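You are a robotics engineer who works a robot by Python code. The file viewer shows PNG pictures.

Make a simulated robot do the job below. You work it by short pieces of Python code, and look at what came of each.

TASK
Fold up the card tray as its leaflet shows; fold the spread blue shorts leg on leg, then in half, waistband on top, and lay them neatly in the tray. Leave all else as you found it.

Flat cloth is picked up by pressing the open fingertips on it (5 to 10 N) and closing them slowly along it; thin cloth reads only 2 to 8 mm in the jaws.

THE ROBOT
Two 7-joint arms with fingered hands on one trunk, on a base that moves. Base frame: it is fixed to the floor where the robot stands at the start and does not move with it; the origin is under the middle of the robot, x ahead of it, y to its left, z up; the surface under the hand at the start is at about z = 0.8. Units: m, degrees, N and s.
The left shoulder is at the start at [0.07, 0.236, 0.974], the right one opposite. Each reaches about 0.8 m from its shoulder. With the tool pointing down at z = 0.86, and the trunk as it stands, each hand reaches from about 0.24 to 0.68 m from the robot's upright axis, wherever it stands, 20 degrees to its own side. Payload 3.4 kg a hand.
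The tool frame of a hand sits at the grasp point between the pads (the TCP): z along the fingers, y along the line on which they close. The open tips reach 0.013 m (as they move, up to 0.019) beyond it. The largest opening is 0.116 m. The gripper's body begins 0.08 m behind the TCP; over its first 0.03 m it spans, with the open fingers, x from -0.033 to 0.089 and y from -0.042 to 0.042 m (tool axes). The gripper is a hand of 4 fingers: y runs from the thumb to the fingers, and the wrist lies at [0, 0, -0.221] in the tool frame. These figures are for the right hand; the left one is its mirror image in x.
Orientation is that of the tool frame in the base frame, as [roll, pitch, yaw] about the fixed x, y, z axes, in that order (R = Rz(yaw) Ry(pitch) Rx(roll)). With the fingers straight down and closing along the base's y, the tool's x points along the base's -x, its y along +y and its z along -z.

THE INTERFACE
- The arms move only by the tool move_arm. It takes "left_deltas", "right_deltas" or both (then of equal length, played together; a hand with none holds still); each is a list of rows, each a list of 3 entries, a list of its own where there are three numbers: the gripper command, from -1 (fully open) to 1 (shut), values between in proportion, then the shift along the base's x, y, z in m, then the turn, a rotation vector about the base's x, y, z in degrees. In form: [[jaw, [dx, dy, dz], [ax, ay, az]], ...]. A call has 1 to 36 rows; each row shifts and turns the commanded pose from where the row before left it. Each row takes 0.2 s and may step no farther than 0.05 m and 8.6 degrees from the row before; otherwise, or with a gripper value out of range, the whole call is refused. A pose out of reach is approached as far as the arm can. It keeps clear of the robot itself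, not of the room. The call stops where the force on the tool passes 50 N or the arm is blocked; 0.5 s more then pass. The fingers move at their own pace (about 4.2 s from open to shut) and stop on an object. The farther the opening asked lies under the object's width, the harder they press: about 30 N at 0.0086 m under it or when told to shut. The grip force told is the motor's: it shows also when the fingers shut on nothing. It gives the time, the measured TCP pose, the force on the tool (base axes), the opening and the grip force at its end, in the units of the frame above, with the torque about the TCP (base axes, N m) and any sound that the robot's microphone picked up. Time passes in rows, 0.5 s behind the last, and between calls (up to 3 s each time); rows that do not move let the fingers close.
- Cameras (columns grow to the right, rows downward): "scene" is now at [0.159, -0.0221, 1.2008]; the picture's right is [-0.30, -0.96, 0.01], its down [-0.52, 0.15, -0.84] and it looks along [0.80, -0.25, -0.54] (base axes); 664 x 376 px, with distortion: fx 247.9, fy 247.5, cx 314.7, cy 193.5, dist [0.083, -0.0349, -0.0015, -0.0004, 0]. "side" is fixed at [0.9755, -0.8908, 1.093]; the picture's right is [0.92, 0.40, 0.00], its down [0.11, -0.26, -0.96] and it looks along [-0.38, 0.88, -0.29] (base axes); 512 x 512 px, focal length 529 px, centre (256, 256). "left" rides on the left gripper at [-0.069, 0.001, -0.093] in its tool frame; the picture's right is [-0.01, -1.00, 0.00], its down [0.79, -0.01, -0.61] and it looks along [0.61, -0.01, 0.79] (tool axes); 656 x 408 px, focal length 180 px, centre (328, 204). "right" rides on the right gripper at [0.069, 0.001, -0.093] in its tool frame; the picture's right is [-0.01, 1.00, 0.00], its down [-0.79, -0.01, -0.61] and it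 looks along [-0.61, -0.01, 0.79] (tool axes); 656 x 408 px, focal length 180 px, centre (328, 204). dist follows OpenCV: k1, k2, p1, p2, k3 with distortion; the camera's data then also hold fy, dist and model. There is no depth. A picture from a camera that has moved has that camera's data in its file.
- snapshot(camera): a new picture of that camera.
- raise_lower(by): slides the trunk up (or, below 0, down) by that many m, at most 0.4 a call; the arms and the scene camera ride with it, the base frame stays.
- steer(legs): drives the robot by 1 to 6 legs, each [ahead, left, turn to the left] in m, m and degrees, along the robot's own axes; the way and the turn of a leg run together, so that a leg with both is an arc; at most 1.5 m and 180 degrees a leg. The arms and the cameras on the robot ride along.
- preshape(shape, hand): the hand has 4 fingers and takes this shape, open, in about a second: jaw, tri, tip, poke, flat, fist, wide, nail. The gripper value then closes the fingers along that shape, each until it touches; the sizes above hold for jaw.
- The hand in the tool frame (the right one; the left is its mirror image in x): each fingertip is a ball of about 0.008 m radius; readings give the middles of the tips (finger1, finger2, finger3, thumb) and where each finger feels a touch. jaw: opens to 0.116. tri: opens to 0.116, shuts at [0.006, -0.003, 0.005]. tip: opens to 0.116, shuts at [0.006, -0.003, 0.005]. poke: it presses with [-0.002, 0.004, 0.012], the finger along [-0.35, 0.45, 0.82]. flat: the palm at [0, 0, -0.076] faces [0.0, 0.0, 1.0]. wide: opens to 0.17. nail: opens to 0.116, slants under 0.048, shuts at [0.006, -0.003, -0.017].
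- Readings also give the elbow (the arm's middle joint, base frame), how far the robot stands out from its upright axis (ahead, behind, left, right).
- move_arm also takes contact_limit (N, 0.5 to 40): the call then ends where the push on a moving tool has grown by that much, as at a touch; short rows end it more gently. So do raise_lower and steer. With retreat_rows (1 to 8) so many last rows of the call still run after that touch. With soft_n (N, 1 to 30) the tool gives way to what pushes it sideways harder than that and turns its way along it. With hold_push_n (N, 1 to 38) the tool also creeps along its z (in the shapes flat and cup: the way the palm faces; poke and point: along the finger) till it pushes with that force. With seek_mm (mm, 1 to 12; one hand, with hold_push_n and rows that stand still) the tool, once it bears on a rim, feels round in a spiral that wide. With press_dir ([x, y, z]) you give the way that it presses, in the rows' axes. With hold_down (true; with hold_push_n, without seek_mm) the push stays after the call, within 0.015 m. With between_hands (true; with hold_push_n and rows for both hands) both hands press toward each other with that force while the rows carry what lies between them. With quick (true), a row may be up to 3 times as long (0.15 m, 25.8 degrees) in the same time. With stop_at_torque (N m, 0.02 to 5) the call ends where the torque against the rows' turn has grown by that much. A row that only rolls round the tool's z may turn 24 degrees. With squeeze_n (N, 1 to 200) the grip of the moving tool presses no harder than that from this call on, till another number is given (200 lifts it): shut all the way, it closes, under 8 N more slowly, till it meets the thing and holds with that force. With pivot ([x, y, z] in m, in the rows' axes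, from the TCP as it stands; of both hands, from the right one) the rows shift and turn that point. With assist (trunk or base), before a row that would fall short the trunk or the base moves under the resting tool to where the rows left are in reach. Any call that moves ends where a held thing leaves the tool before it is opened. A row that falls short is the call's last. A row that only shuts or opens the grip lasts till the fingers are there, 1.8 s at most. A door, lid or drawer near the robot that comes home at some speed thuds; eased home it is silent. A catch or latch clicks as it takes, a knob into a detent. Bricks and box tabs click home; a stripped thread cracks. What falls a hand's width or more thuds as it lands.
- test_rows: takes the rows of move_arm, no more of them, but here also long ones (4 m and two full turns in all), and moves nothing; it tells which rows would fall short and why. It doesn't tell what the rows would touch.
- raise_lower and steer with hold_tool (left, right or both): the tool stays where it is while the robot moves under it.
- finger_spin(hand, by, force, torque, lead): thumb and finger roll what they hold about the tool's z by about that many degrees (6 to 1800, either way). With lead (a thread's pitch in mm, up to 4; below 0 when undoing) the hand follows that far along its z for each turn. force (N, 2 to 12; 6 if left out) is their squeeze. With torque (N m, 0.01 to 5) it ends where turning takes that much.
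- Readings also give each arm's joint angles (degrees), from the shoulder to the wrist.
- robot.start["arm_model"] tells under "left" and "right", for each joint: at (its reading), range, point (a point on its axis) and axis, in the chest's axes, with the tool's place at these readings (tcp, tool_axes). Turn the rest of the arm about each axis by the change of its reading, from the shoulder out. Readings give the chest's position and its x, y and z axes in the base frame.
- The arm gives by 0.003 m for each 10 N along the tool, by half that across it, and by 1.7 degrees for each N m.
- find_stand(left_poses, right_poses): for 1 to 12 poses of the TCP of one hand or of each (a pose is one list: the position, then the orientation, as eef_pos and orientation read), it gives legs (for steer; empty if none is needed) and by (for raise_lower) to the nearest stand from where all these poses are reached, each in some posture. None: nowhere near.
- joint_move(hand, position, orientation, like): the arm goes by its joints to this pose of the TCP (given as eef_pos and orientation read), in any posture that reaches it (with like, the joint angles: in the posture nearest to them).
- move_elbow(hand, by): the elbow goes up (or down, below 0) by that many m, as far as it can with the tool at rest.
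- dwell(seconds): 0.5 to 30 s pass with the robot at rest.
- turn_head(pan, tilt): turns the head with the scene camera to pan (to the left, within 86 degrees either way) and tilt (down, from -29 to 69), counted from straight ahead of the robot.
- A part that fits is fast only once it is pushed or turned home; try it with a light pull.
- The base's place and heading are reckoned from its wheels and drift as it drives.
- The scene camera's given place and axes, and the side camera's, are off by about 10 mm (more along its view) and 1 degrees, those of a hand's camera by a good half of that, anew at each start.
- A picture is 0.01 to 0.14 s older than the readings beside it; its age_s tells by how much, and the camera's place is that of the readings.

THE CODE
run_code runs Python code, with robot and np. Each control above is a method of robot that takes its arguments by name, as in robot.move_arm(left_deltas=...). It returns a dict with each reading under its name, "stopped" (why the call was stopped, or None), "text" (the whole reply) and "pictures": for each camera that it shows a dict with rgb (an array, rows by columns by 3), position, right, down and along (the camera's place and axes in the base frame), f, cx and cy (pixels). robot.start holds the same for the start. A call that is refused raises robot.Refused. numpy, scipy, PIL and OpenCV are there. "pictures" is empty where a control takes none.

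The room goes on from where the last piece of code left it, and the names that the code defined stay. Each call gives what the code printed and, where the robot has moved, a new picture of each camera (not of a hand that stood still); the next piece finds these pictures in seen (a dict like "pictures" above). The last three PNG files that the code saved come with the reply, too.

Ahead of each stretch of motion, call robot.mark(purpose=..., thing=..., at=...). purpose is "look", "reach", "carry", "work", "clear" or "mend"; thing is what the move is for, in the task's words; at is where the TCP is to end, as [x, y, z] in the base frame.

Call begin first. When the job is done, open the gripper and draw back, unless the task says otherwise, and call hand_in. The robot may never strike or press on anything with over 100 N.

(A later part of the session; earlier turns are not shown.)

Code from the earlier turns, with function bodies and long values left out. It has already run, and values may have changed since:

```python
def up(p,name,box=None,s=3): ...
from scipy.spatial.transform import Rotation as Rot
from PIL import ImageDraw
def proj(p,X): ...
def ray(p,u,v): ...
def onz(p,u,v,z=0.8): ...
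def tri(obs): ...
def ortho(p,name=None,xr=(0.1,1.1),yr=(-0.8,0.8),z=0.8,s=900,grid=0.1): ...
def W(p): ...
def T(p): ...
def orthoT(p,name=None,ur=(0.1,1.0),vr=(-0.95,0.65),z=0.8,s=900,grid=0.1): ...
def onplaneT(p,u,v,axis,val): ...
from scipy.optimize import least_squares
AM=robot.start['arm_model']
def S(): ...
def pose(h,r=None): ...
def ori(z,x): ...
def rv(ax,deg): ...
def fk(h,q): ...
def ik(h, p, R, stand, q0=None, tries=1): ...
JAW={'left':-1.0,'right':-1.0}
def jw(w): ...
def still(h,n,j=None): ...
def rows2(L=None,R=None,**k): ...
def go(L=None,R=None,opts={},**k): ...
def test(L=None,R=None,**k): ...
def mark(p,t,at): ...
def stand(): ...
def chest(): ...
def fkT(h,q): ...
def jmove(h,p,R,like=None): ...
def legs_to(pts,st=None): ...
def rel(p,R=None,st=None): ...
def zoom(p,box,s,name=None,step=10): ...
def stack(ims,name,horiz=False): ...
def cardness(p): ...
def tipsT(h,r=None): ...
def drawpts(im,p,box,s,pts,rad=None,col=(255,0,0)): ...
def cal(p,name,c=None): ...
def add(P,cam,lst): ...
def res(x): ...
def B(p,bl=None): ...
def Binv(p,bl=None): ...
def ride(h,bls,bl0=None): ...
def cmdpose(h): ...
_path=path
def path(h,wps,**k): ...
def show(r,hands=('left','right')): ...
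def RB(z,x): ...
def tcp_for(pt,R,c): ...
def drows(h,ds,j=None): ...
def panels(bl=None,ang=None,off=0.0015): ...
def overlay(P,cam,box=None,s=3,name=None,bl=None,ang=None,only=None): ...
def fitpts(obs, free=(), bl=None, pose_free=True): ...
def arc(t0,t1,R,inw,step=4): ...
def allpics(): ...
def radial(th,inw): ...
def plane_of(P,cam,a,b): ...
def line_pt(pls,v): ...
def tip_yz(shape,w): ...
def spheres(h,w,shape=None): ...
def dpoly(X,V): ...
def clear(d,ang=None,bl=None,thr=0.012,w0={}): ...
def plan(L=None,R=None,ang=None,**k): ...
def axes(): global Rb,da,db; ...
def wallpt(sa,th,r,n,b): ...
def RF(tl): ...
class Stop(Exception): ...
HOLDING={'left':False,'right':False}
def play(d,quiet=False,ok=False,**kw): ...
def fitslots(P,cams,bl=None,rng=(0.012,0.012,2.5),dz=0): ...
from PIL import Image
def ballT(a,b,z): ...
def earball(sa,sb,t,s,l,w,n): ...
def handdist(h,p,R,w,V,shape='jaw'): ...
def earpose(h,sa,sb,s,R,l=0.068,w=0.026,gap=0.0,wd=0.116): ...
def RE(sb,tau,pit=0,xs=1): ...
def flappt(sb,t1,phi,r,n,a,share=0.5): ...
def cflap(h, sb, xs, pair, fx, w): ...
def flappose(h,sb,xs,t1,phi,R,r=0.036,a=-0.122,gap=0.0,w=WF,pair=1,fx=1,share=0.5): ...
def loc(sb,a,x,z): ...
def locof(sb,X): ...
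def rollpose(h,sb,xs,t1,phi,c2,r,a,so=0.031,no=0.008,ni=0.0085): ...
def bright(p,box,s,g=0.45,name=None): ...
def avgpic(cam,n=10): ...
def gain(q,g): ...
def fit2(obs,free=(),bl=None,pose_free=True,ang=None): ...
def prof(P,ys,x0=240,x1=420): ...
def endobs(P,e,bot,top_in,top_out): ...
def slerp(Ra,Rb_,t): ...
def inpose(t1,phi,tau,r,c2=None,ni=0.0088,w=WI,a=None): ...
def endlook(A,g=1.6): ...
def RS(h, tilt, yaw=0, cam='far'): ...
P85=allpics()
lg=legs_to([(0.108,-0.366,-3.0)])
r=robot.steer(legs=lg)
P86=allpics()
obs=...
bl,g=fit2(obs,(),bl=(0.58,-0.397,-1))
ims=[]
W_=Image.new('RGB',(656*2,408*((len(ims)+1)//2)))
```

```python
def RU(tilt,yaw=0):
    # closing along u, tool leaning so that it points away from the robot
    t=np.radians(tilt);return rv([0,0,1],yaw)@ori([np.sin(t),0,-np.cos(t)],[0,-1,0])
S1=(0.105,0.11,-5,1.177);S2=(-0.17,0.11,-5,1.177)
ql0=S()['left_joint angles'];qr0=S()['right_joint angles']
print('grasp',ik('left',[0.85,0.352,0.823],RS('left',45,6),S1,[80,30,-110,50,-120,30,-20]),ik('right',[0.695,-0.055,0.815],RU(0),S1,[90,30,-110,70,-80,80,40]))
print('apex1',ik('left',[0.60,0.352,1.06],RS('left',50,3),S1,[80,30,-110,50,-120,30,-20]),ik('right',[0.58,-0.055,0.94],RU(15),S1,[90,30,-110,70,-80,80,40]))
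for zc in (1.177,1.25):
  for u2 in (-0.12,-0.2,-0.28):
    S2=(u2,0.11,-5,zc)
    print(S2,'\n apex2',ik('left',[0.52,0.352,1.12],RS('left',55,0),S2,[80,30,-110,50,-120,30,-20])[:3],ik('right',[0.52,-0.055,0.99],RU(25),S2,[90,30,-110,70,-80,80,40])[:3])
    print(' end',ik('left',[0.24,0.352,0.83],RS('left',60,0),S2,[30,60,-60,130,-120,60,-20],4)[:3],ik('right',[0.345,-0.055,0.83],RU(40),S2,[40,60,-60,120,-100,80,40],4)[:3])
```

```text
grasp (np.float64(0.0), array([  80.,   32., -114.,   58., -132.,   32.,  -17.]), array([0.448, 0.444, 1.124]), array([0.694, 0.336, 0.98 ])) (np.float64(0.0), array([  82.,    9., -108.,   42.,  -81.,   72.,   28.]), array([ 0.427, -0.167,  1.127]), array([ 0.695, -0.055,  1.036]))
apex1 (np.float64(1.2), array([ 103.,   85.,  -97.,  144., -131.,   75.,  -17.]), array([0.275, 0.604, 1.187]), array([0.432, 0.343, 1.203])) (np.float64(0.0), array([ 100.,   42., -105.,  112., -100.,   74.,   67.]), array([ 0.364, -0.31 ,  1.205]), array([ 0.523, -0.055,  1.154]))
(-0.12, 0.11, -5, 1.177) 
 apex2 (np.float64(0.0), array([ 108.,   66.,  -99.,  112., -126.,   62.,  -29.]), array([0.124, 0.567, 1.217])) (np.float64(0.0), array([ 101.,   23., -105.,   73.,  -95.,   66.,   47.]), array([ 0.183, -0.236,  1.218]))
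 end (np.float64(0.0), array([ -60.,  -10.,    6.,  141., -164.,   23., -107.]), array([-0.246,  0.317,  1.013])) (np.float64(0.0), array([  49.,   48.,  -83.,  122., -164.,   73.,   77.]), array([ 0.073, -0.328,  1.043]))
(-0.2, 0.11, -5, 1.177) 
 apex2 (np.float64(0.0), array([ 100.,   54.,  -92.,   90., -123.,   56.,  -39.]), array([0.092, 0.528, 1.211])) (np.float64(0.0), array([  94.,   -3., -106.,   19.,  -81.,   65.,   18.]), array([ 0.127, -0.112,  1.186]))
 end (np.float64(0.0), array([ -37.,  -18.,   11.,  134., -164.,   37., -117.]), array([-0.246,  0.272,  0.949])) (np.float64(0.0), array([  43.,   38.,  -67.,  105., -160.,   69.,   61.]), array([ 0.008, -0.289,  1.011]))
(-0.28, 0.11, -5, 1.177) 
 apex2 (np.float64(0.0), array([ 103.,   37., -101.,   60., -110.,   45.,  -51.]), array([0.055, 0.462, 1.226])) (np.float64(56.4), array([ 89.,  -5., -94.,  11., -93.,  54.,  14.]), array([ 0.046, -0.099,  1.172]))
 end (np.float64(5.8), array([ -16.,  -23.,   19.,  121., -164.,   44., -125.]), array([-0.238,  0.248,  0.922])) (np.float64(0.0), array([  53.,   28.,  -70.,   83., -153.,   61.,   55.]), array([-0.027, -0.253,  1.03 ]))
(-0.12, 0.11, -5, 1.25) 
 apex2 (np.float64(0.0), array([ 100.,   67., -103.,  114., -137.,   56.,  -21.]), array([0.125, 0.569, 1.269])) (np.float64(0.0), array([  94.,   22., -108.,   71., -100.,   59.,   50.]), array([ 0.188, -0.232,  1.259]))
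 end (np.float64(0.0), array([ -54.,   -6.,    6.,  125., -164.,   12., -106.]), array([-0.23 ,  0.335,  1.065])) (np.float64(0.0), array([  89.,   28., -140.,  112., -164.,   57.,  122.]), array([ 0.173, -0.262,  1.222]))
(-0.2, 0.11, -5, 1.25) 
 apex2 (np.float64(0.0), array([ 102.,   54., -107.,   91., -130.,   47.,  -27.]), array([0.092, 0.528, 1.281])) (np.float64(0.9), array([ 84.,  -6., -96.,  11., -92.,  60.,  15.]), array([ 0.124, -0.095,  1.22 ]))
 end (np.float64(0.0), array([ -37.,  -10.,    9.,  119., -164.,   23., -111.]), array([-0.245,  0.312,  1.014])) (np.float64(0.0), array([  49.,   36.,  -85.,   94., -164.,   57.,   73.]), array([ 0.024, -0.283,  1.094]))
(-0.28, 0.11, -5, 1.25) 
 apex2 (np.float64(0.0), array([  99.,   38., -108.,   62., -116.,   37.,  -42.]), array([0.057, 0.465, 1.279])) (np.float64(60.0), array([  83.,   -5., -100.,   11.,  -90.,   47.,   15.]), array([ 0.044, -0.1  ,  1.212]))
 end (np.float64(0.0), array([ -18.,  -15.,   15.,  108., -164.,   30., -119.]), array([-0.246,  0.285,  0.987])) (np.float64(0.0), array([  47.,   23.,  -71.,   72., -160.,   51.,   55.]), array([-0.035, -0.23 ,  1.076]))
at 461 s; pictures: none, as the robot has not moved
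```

```python
def track(h,poses,st_,q0):
    Rc=rv([0,0,1],st_[2]);c=np.array([st_[0],st_[1],st_[3]])+Rc@[0.013,0.008,0];lo,hi=np.array(AM[h]['range']).T;q=np.array(q0,float);out=[];em=0
    for p,R in poses:
        pc=Rc.T@(np.array(p)-c);Rr=Rc.T@R;qp=q.copy()
        def f(q):
            a,b,_=fk(h,q);return np.r_[(a-pc)*1000,Rot.from_matrix(b@Rr.T).as_rotvec()*200,(q-qp)*0.01,0.02*np.maximum(0,15-np.minimum(q-lo,hi-q))]
        s=least_squares(f,np.clip(q,lo+.5,hi-.5),bounds=(lo,hi),max_nfev=40);q=s.x;em=max(em,np.linalg.norm(s.fun[:6]));out.append(q)
    out=np.array(out);return round(em,1),round(np.minimum(out-lo,hi-out).min()),np.round(out[-1]).astype(int).tolist(),np.round(fk(h,out[-1])[2][3]@Rc.T+c,2)
def lin(a,b,Ra,Rb_,n): return [(np.array(a)+(np.array(b)-np.array(a))*t,slerp(Ra,Rb_,t)) for t in np.linspace(0,1,n)]
for S2 in [(-0.13,0.11,-5,1.177),(-0.13,0.0,0,1.177),(-0.2,0.0,0,1.177),(-0.2,0.0,10,1.177),(-0.15,0.0,15,1.177),(-0.28,0.0,0,1.177),(-0.2,0.05,0,1.08)]:
    print(S2)
    for tl in (45,30):
        print('  L',tl,track('left',lin([0.52,0.352,1.11],[0.24,0.352,0.83],RS('left',45,3),RS('left',tl,0),6),S2,[100,54,-100,90,-120,56,-30]))
    print('  R',track('right',lin([0.52,-0.055,0.99],[0.345,-0.055,0.83],RU(20),RU(30),5),S2,[95,15,-105,60,-90,65,40]))
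```

```text
(-0.13, 0.11, -5, 1.177)
  L 45 (np.float64(15.8), 0, [-45, -23, 14, 144, -164, 53, -119], array([-0.2 ,  0.26,  0.98]))
  L 30 (np.float64(7.7), 0, [91, 84, -135, 144, -160, 61, -2], array([0.04, 0.6 , 1.16]))
  R (np.float64(0.0), 26, [88, 41, -118, 116, -138, 61, 89], array([ 0.13, -0.31,  1.15]))
(-0.13, 0.0, 0, 1.177)
  L 45 (np.float64(11.2), 0, [105, 118, -147, 138, -164, 34, -36], array([-0.16,  0.49,  1.12]))
  L 30 (np.float64(0.0), 7, [84, 101, -122, 137, -146, 45, -32], array([-0.09,  0.51,  1.17]))
  R (np.float64(0.0), 27, [91, 24, -120, 111, -133, 67, 104], array([ 0.2 , -0.32,  1.16]))
(-0.2, 0.0, 0, 1.177)
  L 45 (np.float64(10.7), 0, [108, 94, -147, 128, -164, 36, -16], array([-0.12,  0.51,  1.15]))
  L 30 (np.float64(0.0), 19, [81, 88, -113, 125, -137, 45, -32], array([-0.09,  0.51,  1.16]))
  R (np.float64(13.1), 9, [88, 22, -115, 96, -128, 61, 91], array([ 0.14, -0.31,  1.15]))
(-0.2, 0.0, 10, 1.177)
  L 45 (np.float64(0.0), 0, [50, 75, -86, 122, -164, 40, -19], array([-0.14,  0.51,  1.12]))
  L 30 (np.float64(0.0), 27, [77, 70, -106, 117, -133, 47, -35], array([-0.1 ,  0.51,  1.15]))
  R (np.float64(0.0), 29, [90, 37, -118, 107, -132, 63, 98], array([ 0.17, -0.32,  1.16]))
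(-0.15, 0.0, 15, 1.177)
  L 45 (np.float64(0.1), 0, [19, 73, -56, 127, -164, 43, -30], array([-0.16,  0.51,  1.09]))
  L 30 (np.float64(0.0), 21, [79, 70, -109, 123, -137, 48, -33], array([-0.09,  0.52,  1.15]))
  R (np.float64(0.0), 22, [90, 46, -121, 122, -139, 70, 107], array([ 0.23, -0.33,  1.16]))
(-0.28, 0.0, 0, 1.177)
  L 45 (np.float64(5.2), 3, [66, 79, -101, 114, -161, 36, -13], array([-0.13,  0.5 ,  1.14]))
  L 30 (np.float64(5.2), 9, [79, 74, -106, 108, -127, 44, -38], array([-0.11,  0.49,  1.15]))
  R (np.float64(67.5), 9, [90, 12, -120, 73, -113, 50, 77], array([ 0.07, -0.27,  1.16]))
(-0.2, 0.05, 0, 1.08)
  L 45 (np.float64(0.0), 1, [87, 94, -111, 143, -153, 53, -19], array([-0.12,  0.56,  1.07]))
  L 30 (np.float64(0.0), 8, [93, 88, -106, 136, -124, 62, -33], array([-0.09,  0.56,  1.08]))
  R (np.float64(12.1), 9, [91, 37, -101, 108, -122, 72, 78], array([ 0.11, -0.33,  1.08]))
at 461 s; pictures: none, as the robot has not moved
```

```python
S1=(0.115,0.11,-6,1.177)
def to_stand(p,R,Sa,Sb):
    # the pose that, held at stand Sb, becomes (p,R) once the robot is at Sa
    Rz=rv([0,0,1],Sb[2]-Sa[2]);return np.array([Sb[0],Sb[1],0])+Rz@(np.array(p)-[Sa[0],Sa[1],0]),Rz@R
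RL1=RS('left',38,5);RR1=RU(0)
pl,Rl=to_stand([0.76,0.29,0.92],RL1,S1,stand());pr,Rr=to_stand([0.665,-0.06,0.93],RR1,S1,stand())
p,R=cmdpose('right');HOLDING['right']=False
w0=jw(0.045)
pre=drows('right',[[0,0,0.0005],[0,0,0.002],[0,0,0.004]],w0)
rr=_path('right',[(p+[0,0.004,0.065],R,w0),(0.5*(p+pr)+[0,0,0.05],slerp(R,Rr,0.5),w0),(pr,Rr,w0)],start=(p+[0,0,0.0065],R),vmax=0.03,blend=1)
ll=path('left',[(pl,Rl,jw(0.045))],n=len(rr)+3)
d={'left_deltas':ll,'right_deltas':pre+rr}
print(len(ll),robot.test_rows(**d)['text'].split('\n')[0]);clear(d)
mark('clear','card tray',pr)
r=play(d,squeeze_n=200)
P87=allpics()
```

```text
21 every row is in reach
  near ('right', 'base') min 2.2 mm at row 1 of 21, end 114.5
  near ('right', 'fr') min 6.2 mm at row 1 of 21, end 80.7
  near ('right', 'r1') min 5.1 mm at row 1 of 21, end 77.4
  near ('right', 'r3') min 2.9 mm at row 1 of 21, end 74.2
  near ('right', 'table') min 5.2 mm at row 1 of 21, end 117.5
t 466.4 stopped: None
  left p [ 0.74   -0.1587  0.9198] B [0.1539 0.2404] z [ 0.61  0.08 -0.79] x [-0.78 -0.11 -0.62] F [-1.9 -0.3  1. ] w 0.0452 g 0.1 q [106, 48, -123, 104, -126, 55, -6] el [0.4  0.04 1.22]
  right p [ 0.6584 -0.5144  0.9314] B [ 0.0802 -0.117 ] z [-0.01  0.   -1.  ] x [ 0.04 -1.   -0.  ] F [ 0.3 -0.6  0.4] w 0.0445 g 0.1 q [92, 27, -95, 78, -88, 86, 46] el [ 0.42 -0.72  1.18]
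at 466 s; pictures: scene, right, left, side
```

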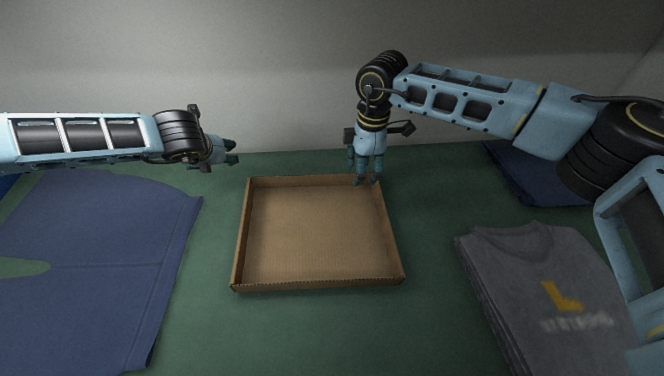

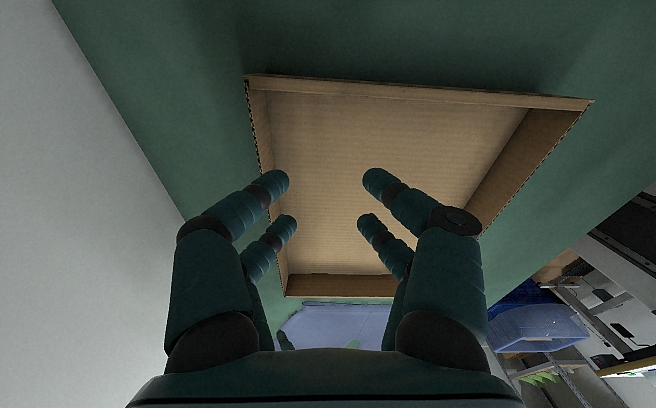

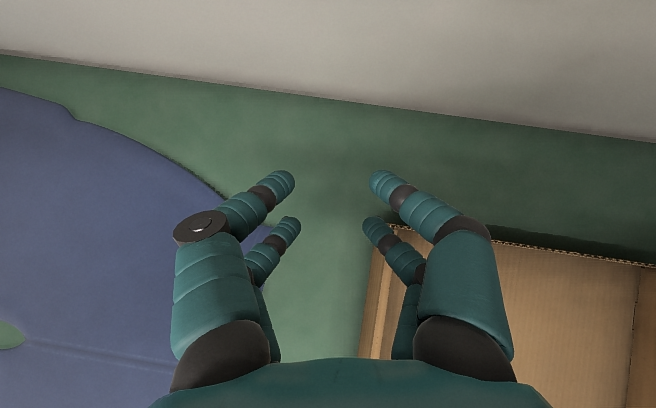

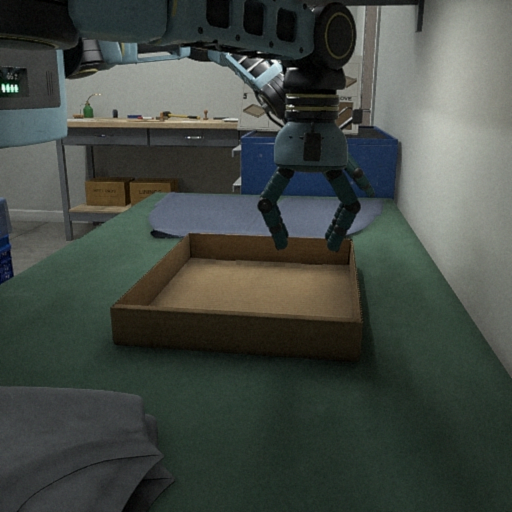

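```python
qr=avgpic('right',10);qd=avgpic('side',10);qs=avgpic('scene',10)
stack([zoom(gain(qr,1.6),(270,255,410,305),9),zoom(gain(qr,1.8),(235,60,605,130),3.4)],'a.png')
stack([zoom(gain(qd,2.2),(100,220,380,370),4.5)],'b.png')
zoom(gain(qs,1.8),(215,165,420,305),6,'c.png')
```

```text
at 466 s; pictures: a.png, b.png, c.png
```

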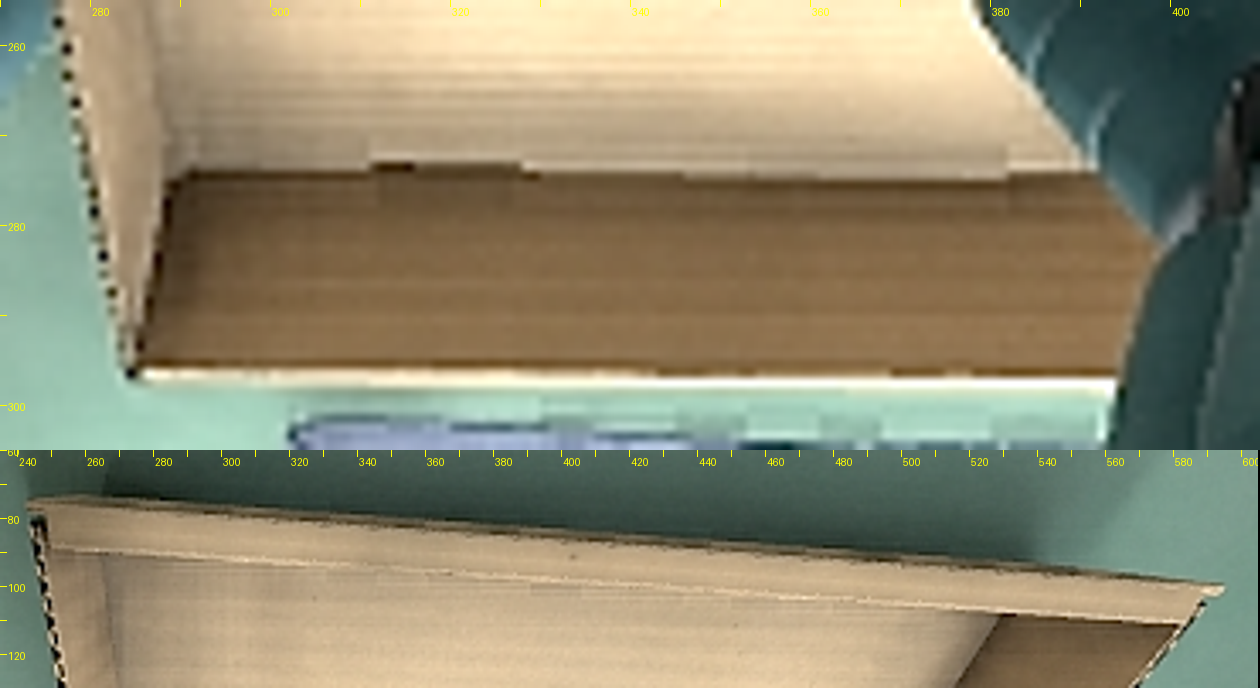

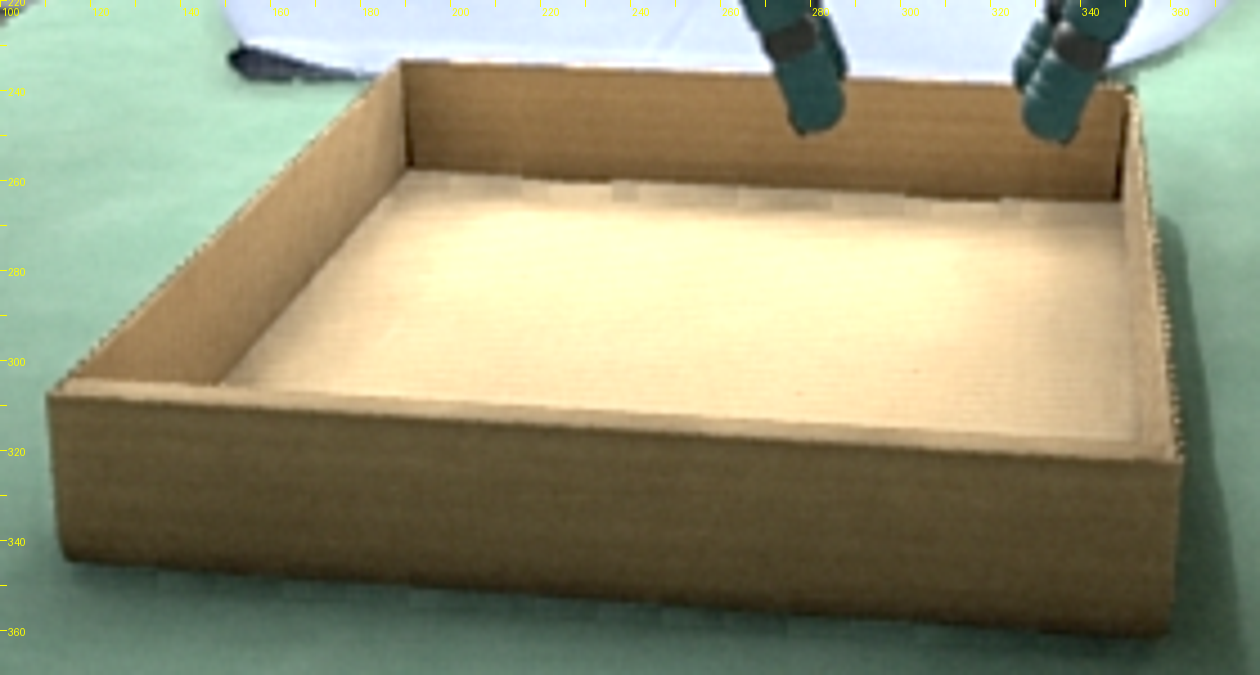

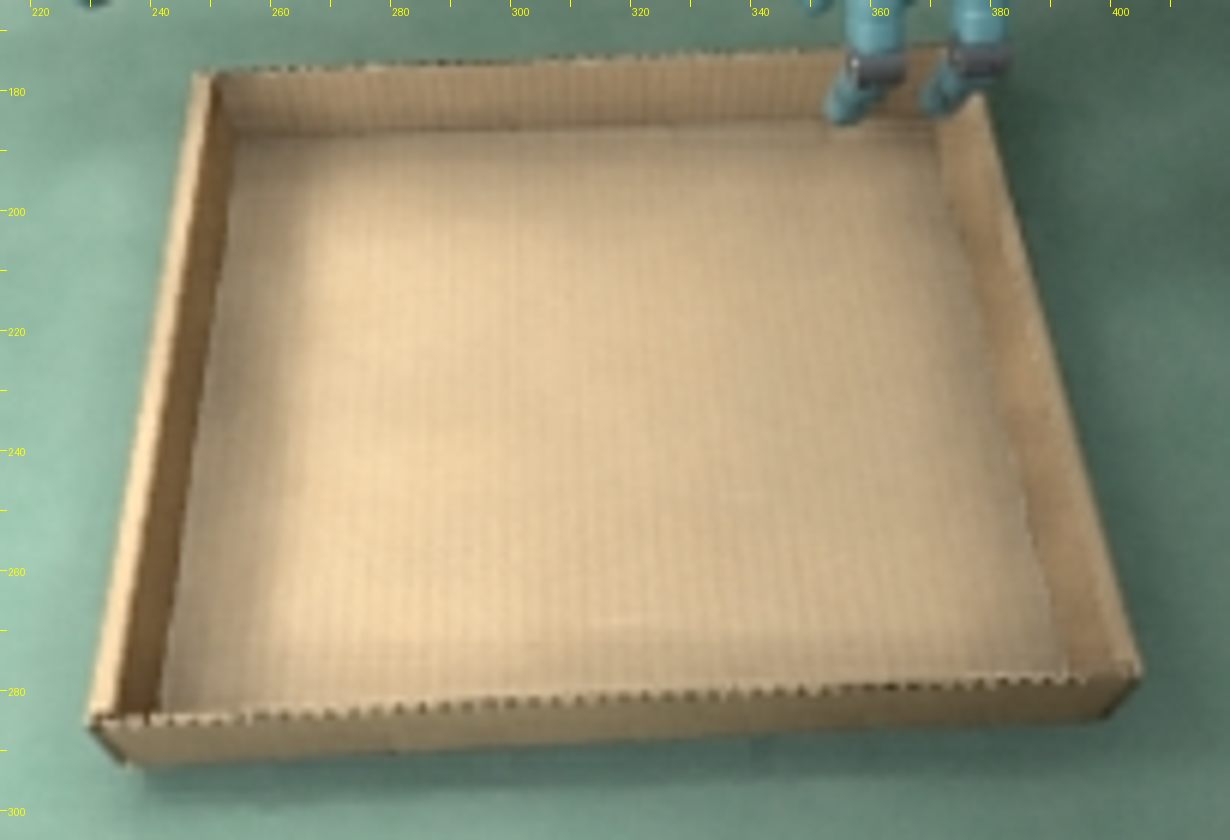

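```python
mark('reach','blue shorts',[0.76,0.29,0.92])
lg=legs_to([S1[:3]]);print(lg)
r=robot.steer(legs=lg);show(r);print(stand())
P88=allpics()
orthoT(cal(P88['scene'],'scene'),'a.png',ur=(0.15,0.95),vr=(-0.3,0.55),z=0.804,s=1200,grid=0.05)
orthoT(cal(P88['left'],'left'),'b.png',ur=(0.6,0.95),vr=(0.1,0.5),z=0.804,s=2500,grid=0.05)
orthoT(cal(P88['right'],'right'),'c.png',ur=(0.45,0.9),vr=(-0.25,0.2),z=0.804,s=2200,grid=0.05)
```

```text
[[-0.02834444980532132, 0.4769418888252893, -2.5999999999999996]]
t 469.5 stopped: None
  left p [0.7617 0.2839 0.9202] B [0.1658 0.6834] z [ 0.61  0.05 -0.79] x [-0.79 -0.06 -0.62] F [-1.3 -0.2  1.5] w 0.0452 g 0.0 q [106, 48, -123, 104, -126, 55, -6] el [0.43 0.5  1.22]
  right p [ 0.6613 -0.0667  0.9311] B [0.0732 0.3307] z [-0.01  0.   -1.  ] x [-0.01 -1.   -0.  ] F [0.2 0.1 0.5] w 0.0445 g 0.0 q [92, 27, -95, 78, -88, 86, 46] el [ 0.41 -0.26  1.18]
(np.float64(0.11847983250016333), np.float64(0.10672314318241026), np.float64(-6.4), 1.176)
at 470 s; pictures: scene, right, left, side, a.png, b.png, c.png
```

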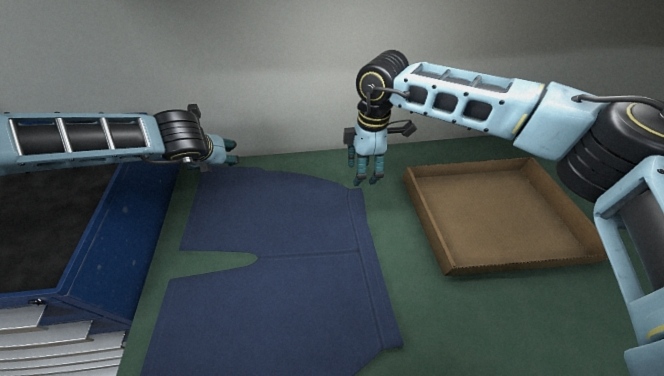

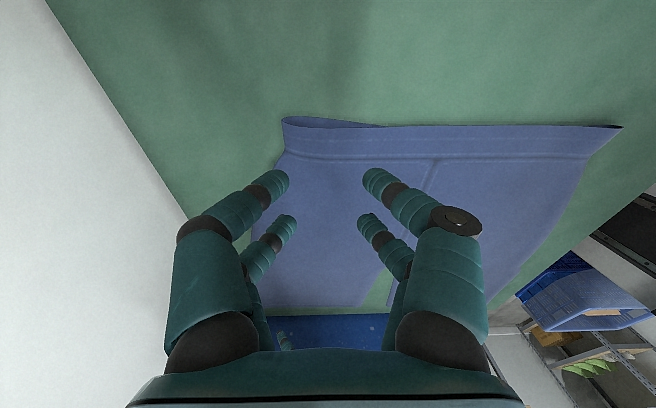

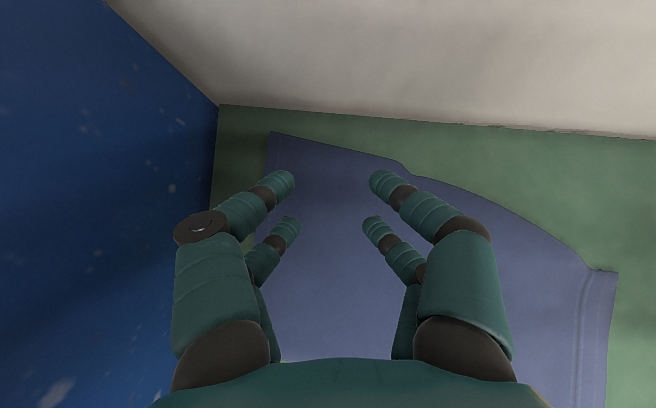

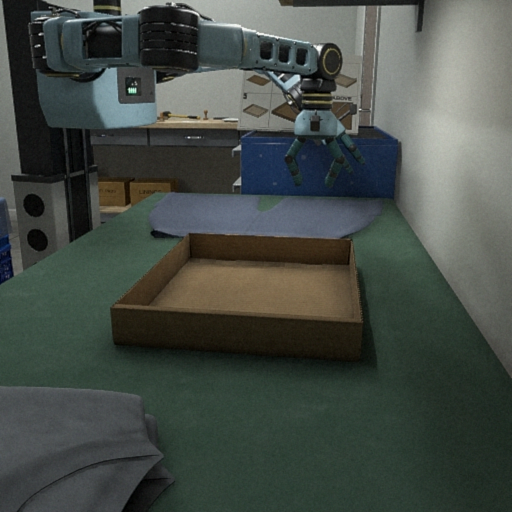

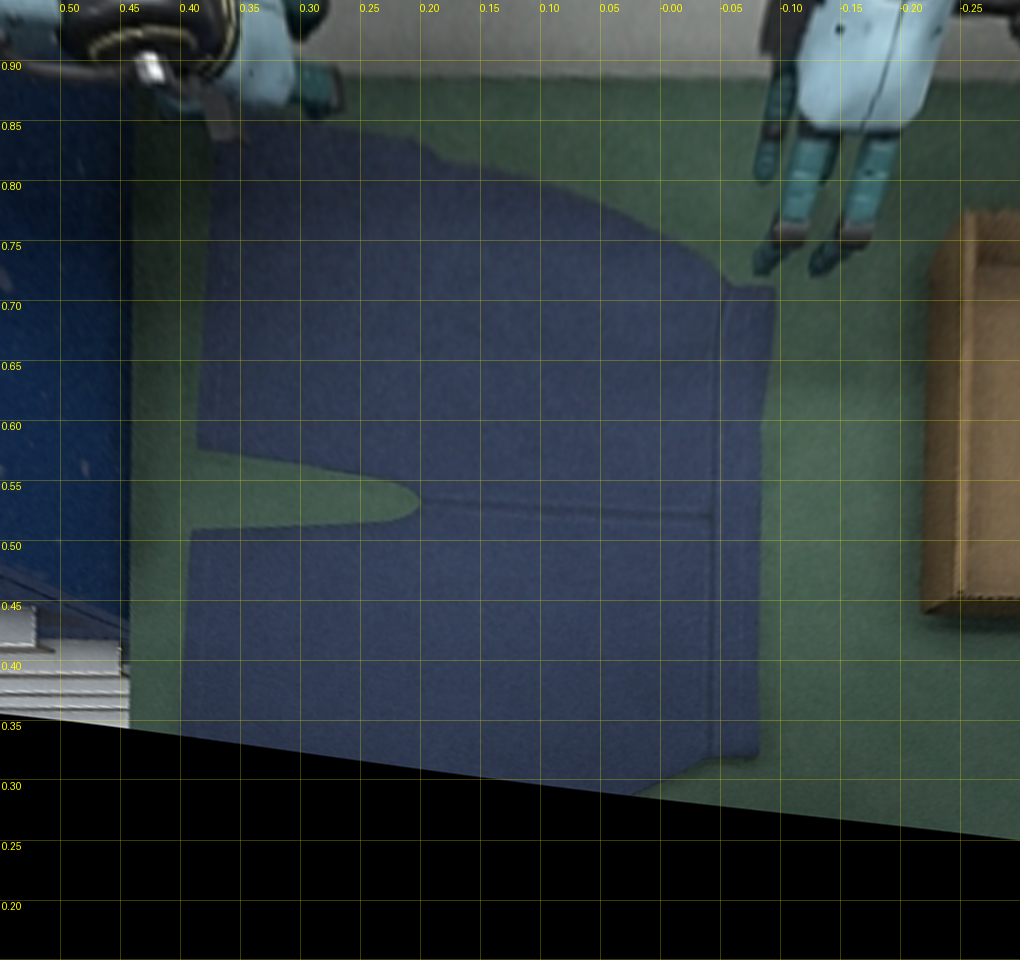

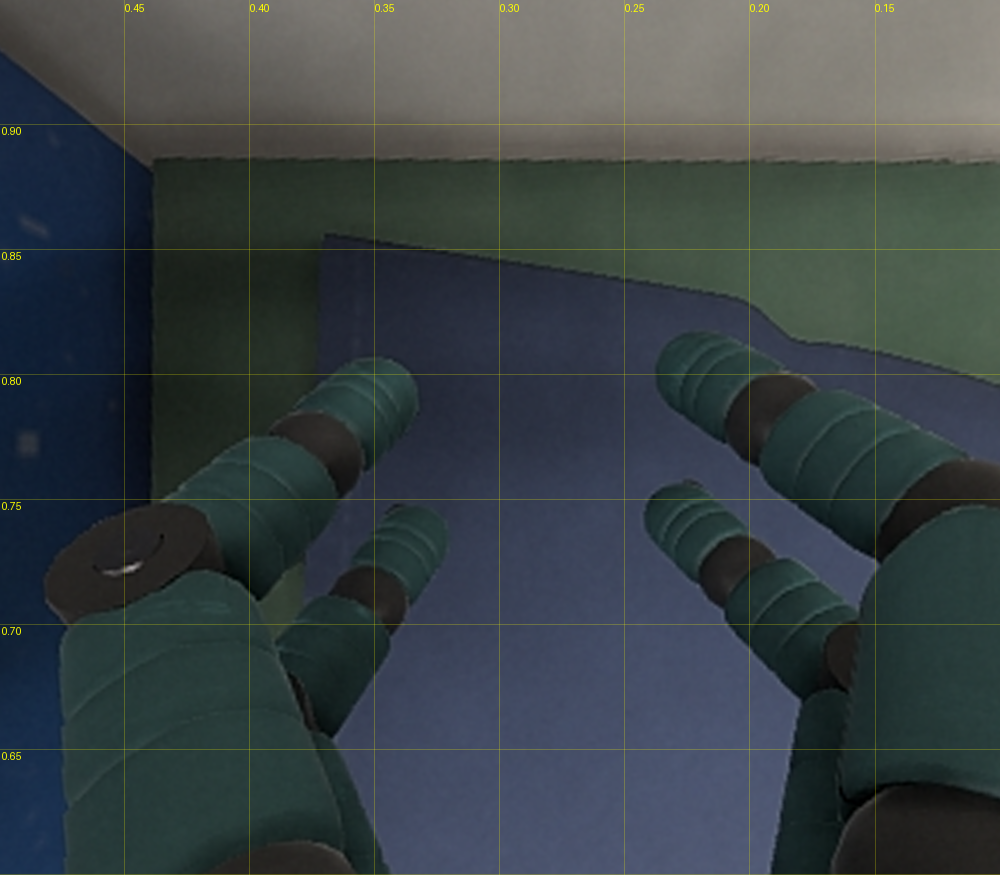

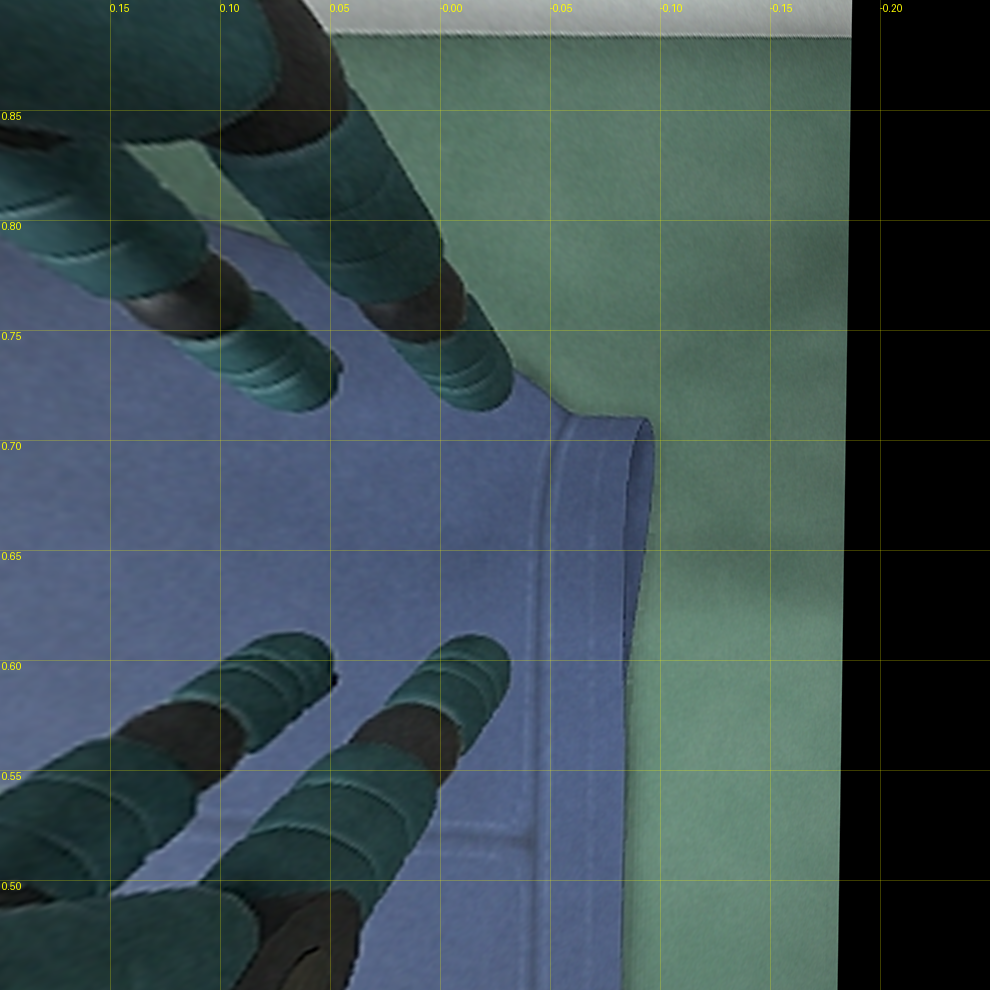

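```python
RL1=RS('left',38,4);RR1=RU(0,5)
cL=np.array([0.019,0,0.0045])
gL=tcp_for([0.834,0.335,0.8185],RL1,cL);gR=np.array([0.699,-0.061,0.826])
wL=jw(0.045);wR=jw(0.042)
d=plan(L=[(gL+[-0.02,-0.005,0.035],RL1,wL),(gL,RL1,wL)],R=[(gR+[0,0,0.04],RR1,wR),(gR,RR1,wR)],vmax=0.025,blend=1)
sp=spheres('left',0.045);X=gL+sp[:,:3]@RL1.T;print('wall gap',0.886-(X[:,0]+sp[:,3]).max(),'cabinet gap',0.439-(X[:,1]+sp[:,3]).max())
mark('reach','blue shorts',gL)
r=play(d)
P89=allpics()
orthoT(cal(P89['left'],'left'),'b.png',ur=(0.75,0.92),vr=(0.25,0.45),z=0.803,s=4500,grid=0.02)
orthoT(cal(P89['right'],'right'),'c.png',ur=(0.62,0.79),vr=(-0.15,0.05),z=0.806,s=4500,grid=0.02)
print(np.round(tipsT('left'),3),np.round(tipsT('right'),3))
```

```text
7 rows: ['every row is in reach']
  near ('left', 'table') min 10.5 mm at row 7 of 7, end 10.5
wall gap 0.012539328048747245 cabinet gap 0.04175383328055676
t 472.3 stopped: None
  left p [0.8452 0.3371 0.8344] B [0.2481 0.7384] z [ 0.61  0.04 -0.79] x [-0.79 -0.06 -0.61] F [-2.1 -0.2  1.4] w 0.0452 g 0.0 q [91, 39, -123, 72, -120, 36, -20] el [0.46 0.46 1.16]
  right p [ 0.6986 -0.0595  0.8264] B [0.1103 0.3387] z [-0. -0. -1.] x [ 0.09 -1.    0.  ] F [ 0.1 -0.3  0.6] w 0.0422 g 0.1 q [81, 15, -98, 56, -92, 76, 31] el [ 0.42 -0.21  1.13]
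[[0.86  0.369 0.843]
 [0.831 0.366 0.819]
 [0.835 0.306 0.82 ]
 [0.865 0.31  0.843]] [[ 0.672 -0.081  0.822]
 [ 0.668 -0.043  0.823]
 [ 0.726 -0.038  0.822]
 [ 0.729 -0.076  0.821]]
at 472 s; pictures: scene, right, left, side, b.png, c.png
```

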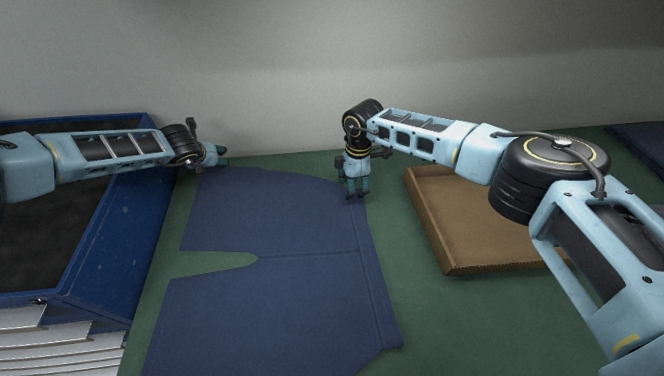

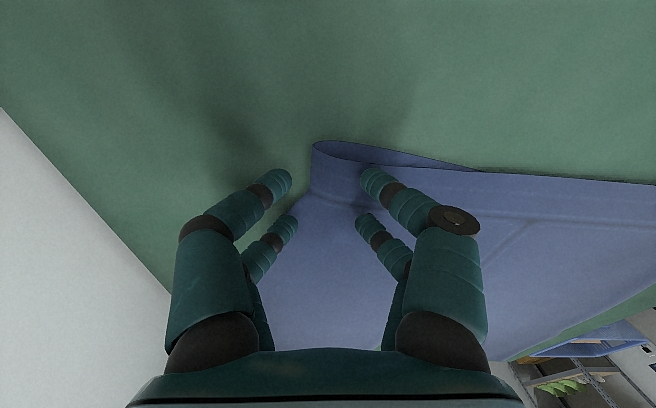

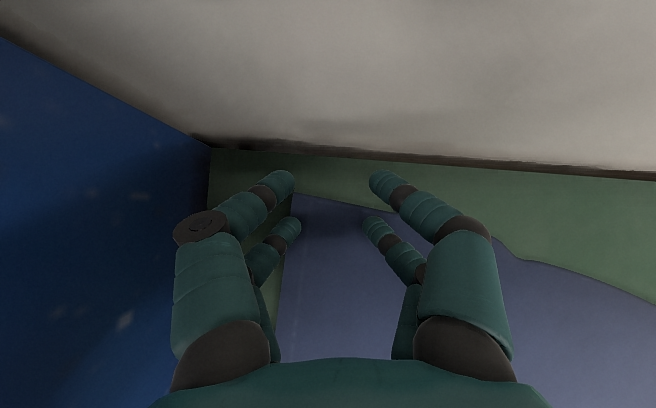

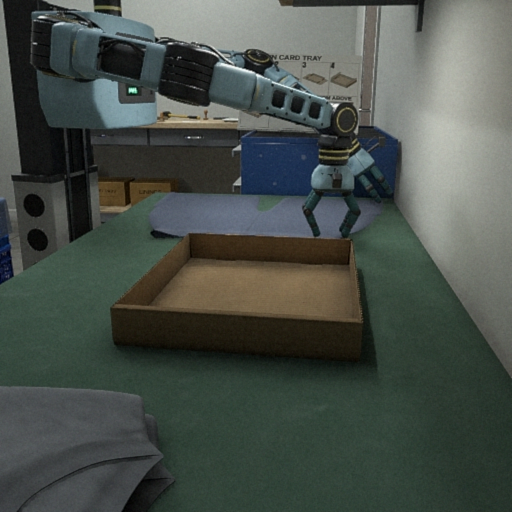

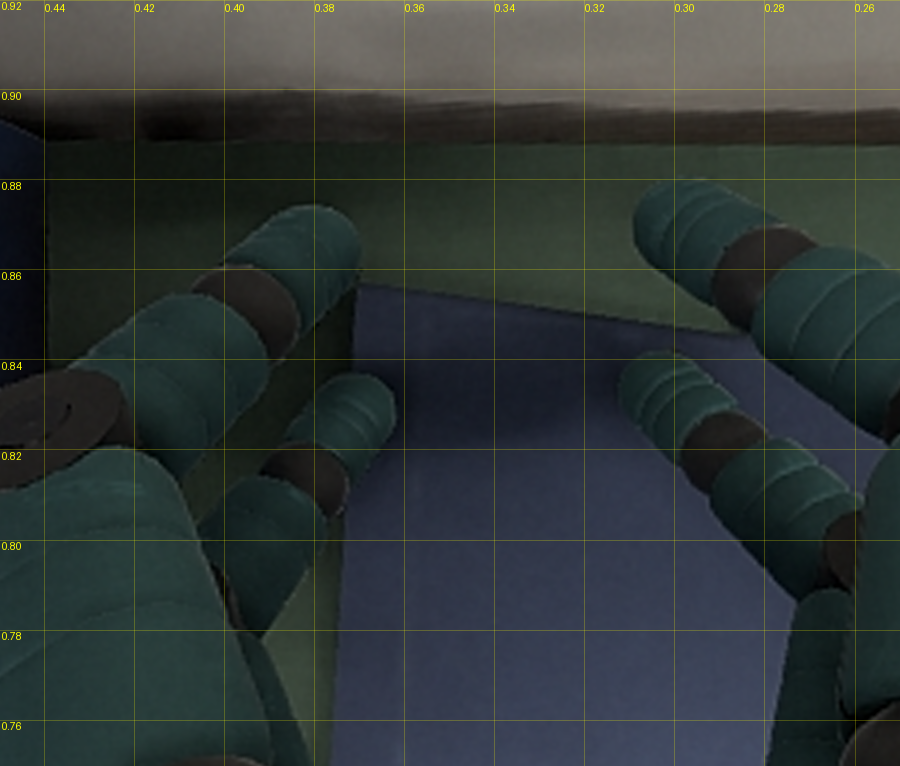

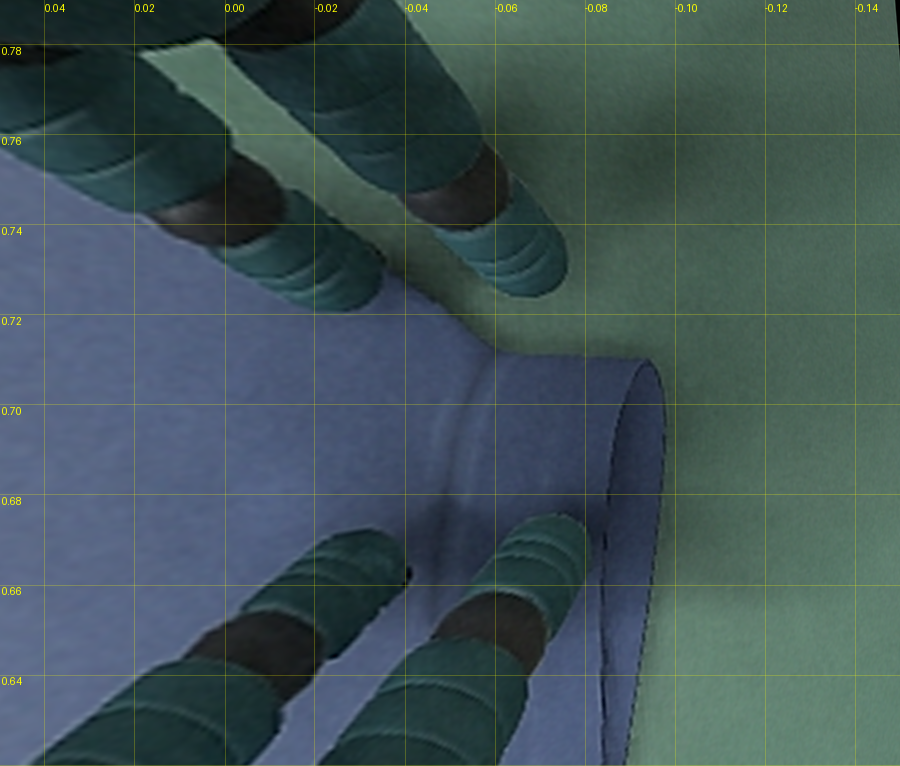

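```python
def pinch_rows(h,dz,nclose=6):
    j0=JAW[h]
    return drows(h,[[0,0,-dz*0.6],[0,0,-dz*0.4]])+still(h,4)+[[float(j0+(1-j0)*(k+1)/nclose),[0,0,0],[0,0,0]] for k in range(nclose)]+still(h,2,1)
mark('work','blue shorts',gL+[0,0,-0.008])
HOLDING.update(left=True,right=True)
r=play({'left_deltas':pinch_rows('left',0.006),'right_deltas':pinch_rows('right',0.008)},ok=True,hold_push_n=6,press_dir=[0,0,-1],squeeze_n=15)
P90=allpics()
print(np.round(tipsT('left'),3),np.round(tipsT('right'),3))
stack([zoom(P90['left'],(230,130,430,290),4),zoom(P90['right'],(230,110,430,270),4)],'a.png',True)
```

```text
t 477.9 stopped: None
  left p [0.8452 0.3373 0.8266] B [0.2481 0.7386] z [ 0.61  0.04 -0.79] x [-0.79 -0.06 -0.61] F [-3.4  0.1  6.3] w 0.0 g 15.4 q [90, 38, -122, 70, -120, 35, -20] el [0.46 0.46 1.16]
  right p [ 0.6979 -0.0581  0.8137] B [0.1096 0.3401] z [-0. -0. -1.] x [ 0.09 -1.    0.  ] F [0.3 0.  6.2] w 0.0082 g 15.2 q [80, 14, -98, 54, -93, 75, 30] el [ 0.42 -0.2   1.12]
   left_mean force : [-2.53, -0.12, 4.52]
   right_mean force : [-0.07, -0.52, 5.25]
[[0.864 0.345 0.833]
 [0.834 0.343 0.81 ]
 [0.835 0.332 0.81 ]
 [0.864 0.335 0.834]] [[ 0.692 -0.078  0.813]
 [ 0.691 -0.04   0.812]
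 [ 0.701 -0.039  0.812]
 [ 0.707 -0.077  0.812]]
at 480 s; pictures: scene, right, left, side, a.png
```

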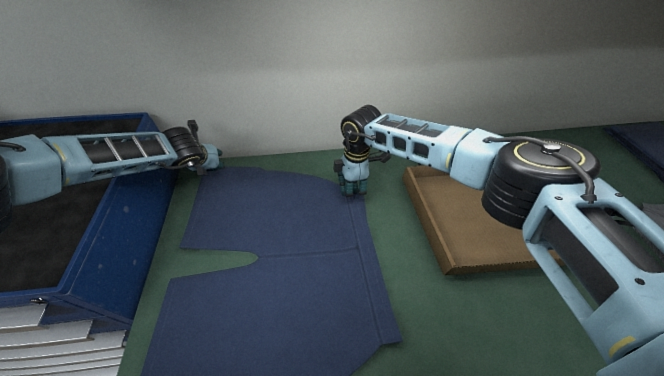

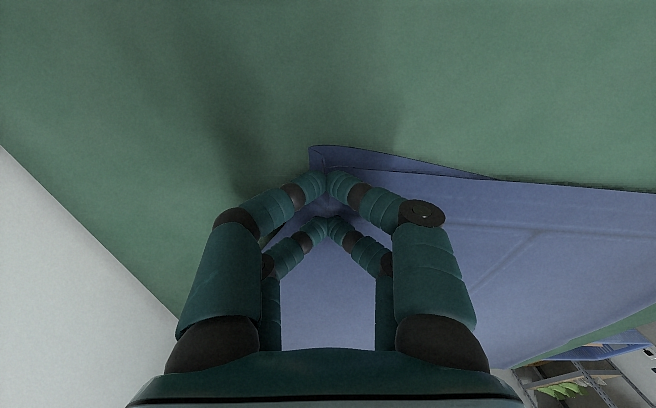

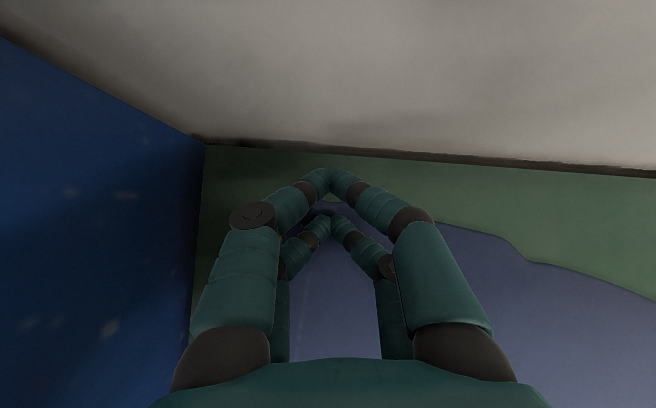

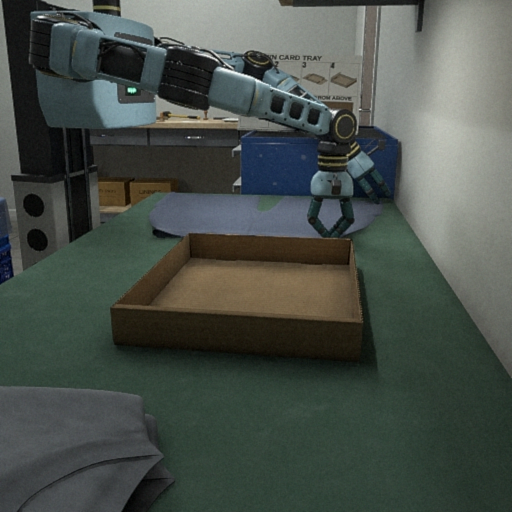

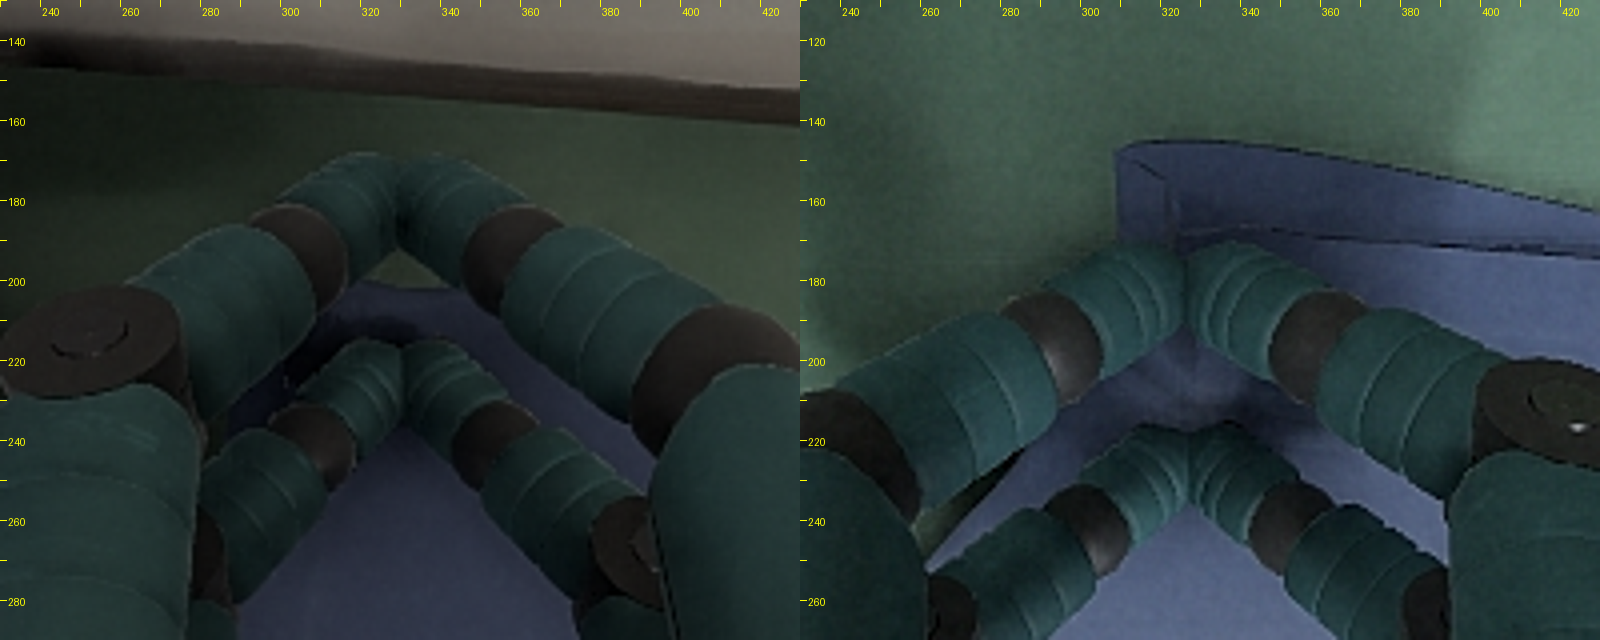

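```python
pL,RL_=cmdpose('left');pR_,RR_=cmdpose('right')
mark('work','blue shorts',pL+[-0.008,0,0.03])
r=go(L=[(pL+[-0.001,0,0.010],None),(pL+[-0.008,0,0.032],None)],R=[(pR_+[0,0,0.010],None),(pR_+[-0.006,0,0.032],None)],vmax=0.009,opts=dict(ok=True))
P91=allpics()
stack([zoom(P91['left'],(230,130,430,290),4),zoom(P91['right'],(230,110,430,270),4)],'a.png',True)
zoom(P91['side'],(270,160,410,260),8,'b.png')
```

```text
t 482.1 stopped: stopped in row 5 (right hand): the held thing left the tool; the commanded pose is now the measured one
  left p [0.8396 0.3369 0.8486] B [0.2425 0.738 ] z [ 0.61  0.04 -0.79] x [-0.79 -0.06 -0.61] F [-1.6  0.4  1.1] w 0.0 g 3.2 q [93, 41, -122, 75, -121, 38, -20] el [0.45 0.47 1.17]
  right p [ 0.6945 -0.059   0.8357] B [0.1062 0.339 ] z [-0. -0. -1.] x [ 0.09 -1.    0.  ] F [-0.1 -0.6  0.1] w 0.0 g 0.8 q [82, 17, -98, 60, -92, 77, 32] el [ 0.42 -0.21  1.13]
at 482 s; pictures: scene, right, left, side, a.png, b.png
```

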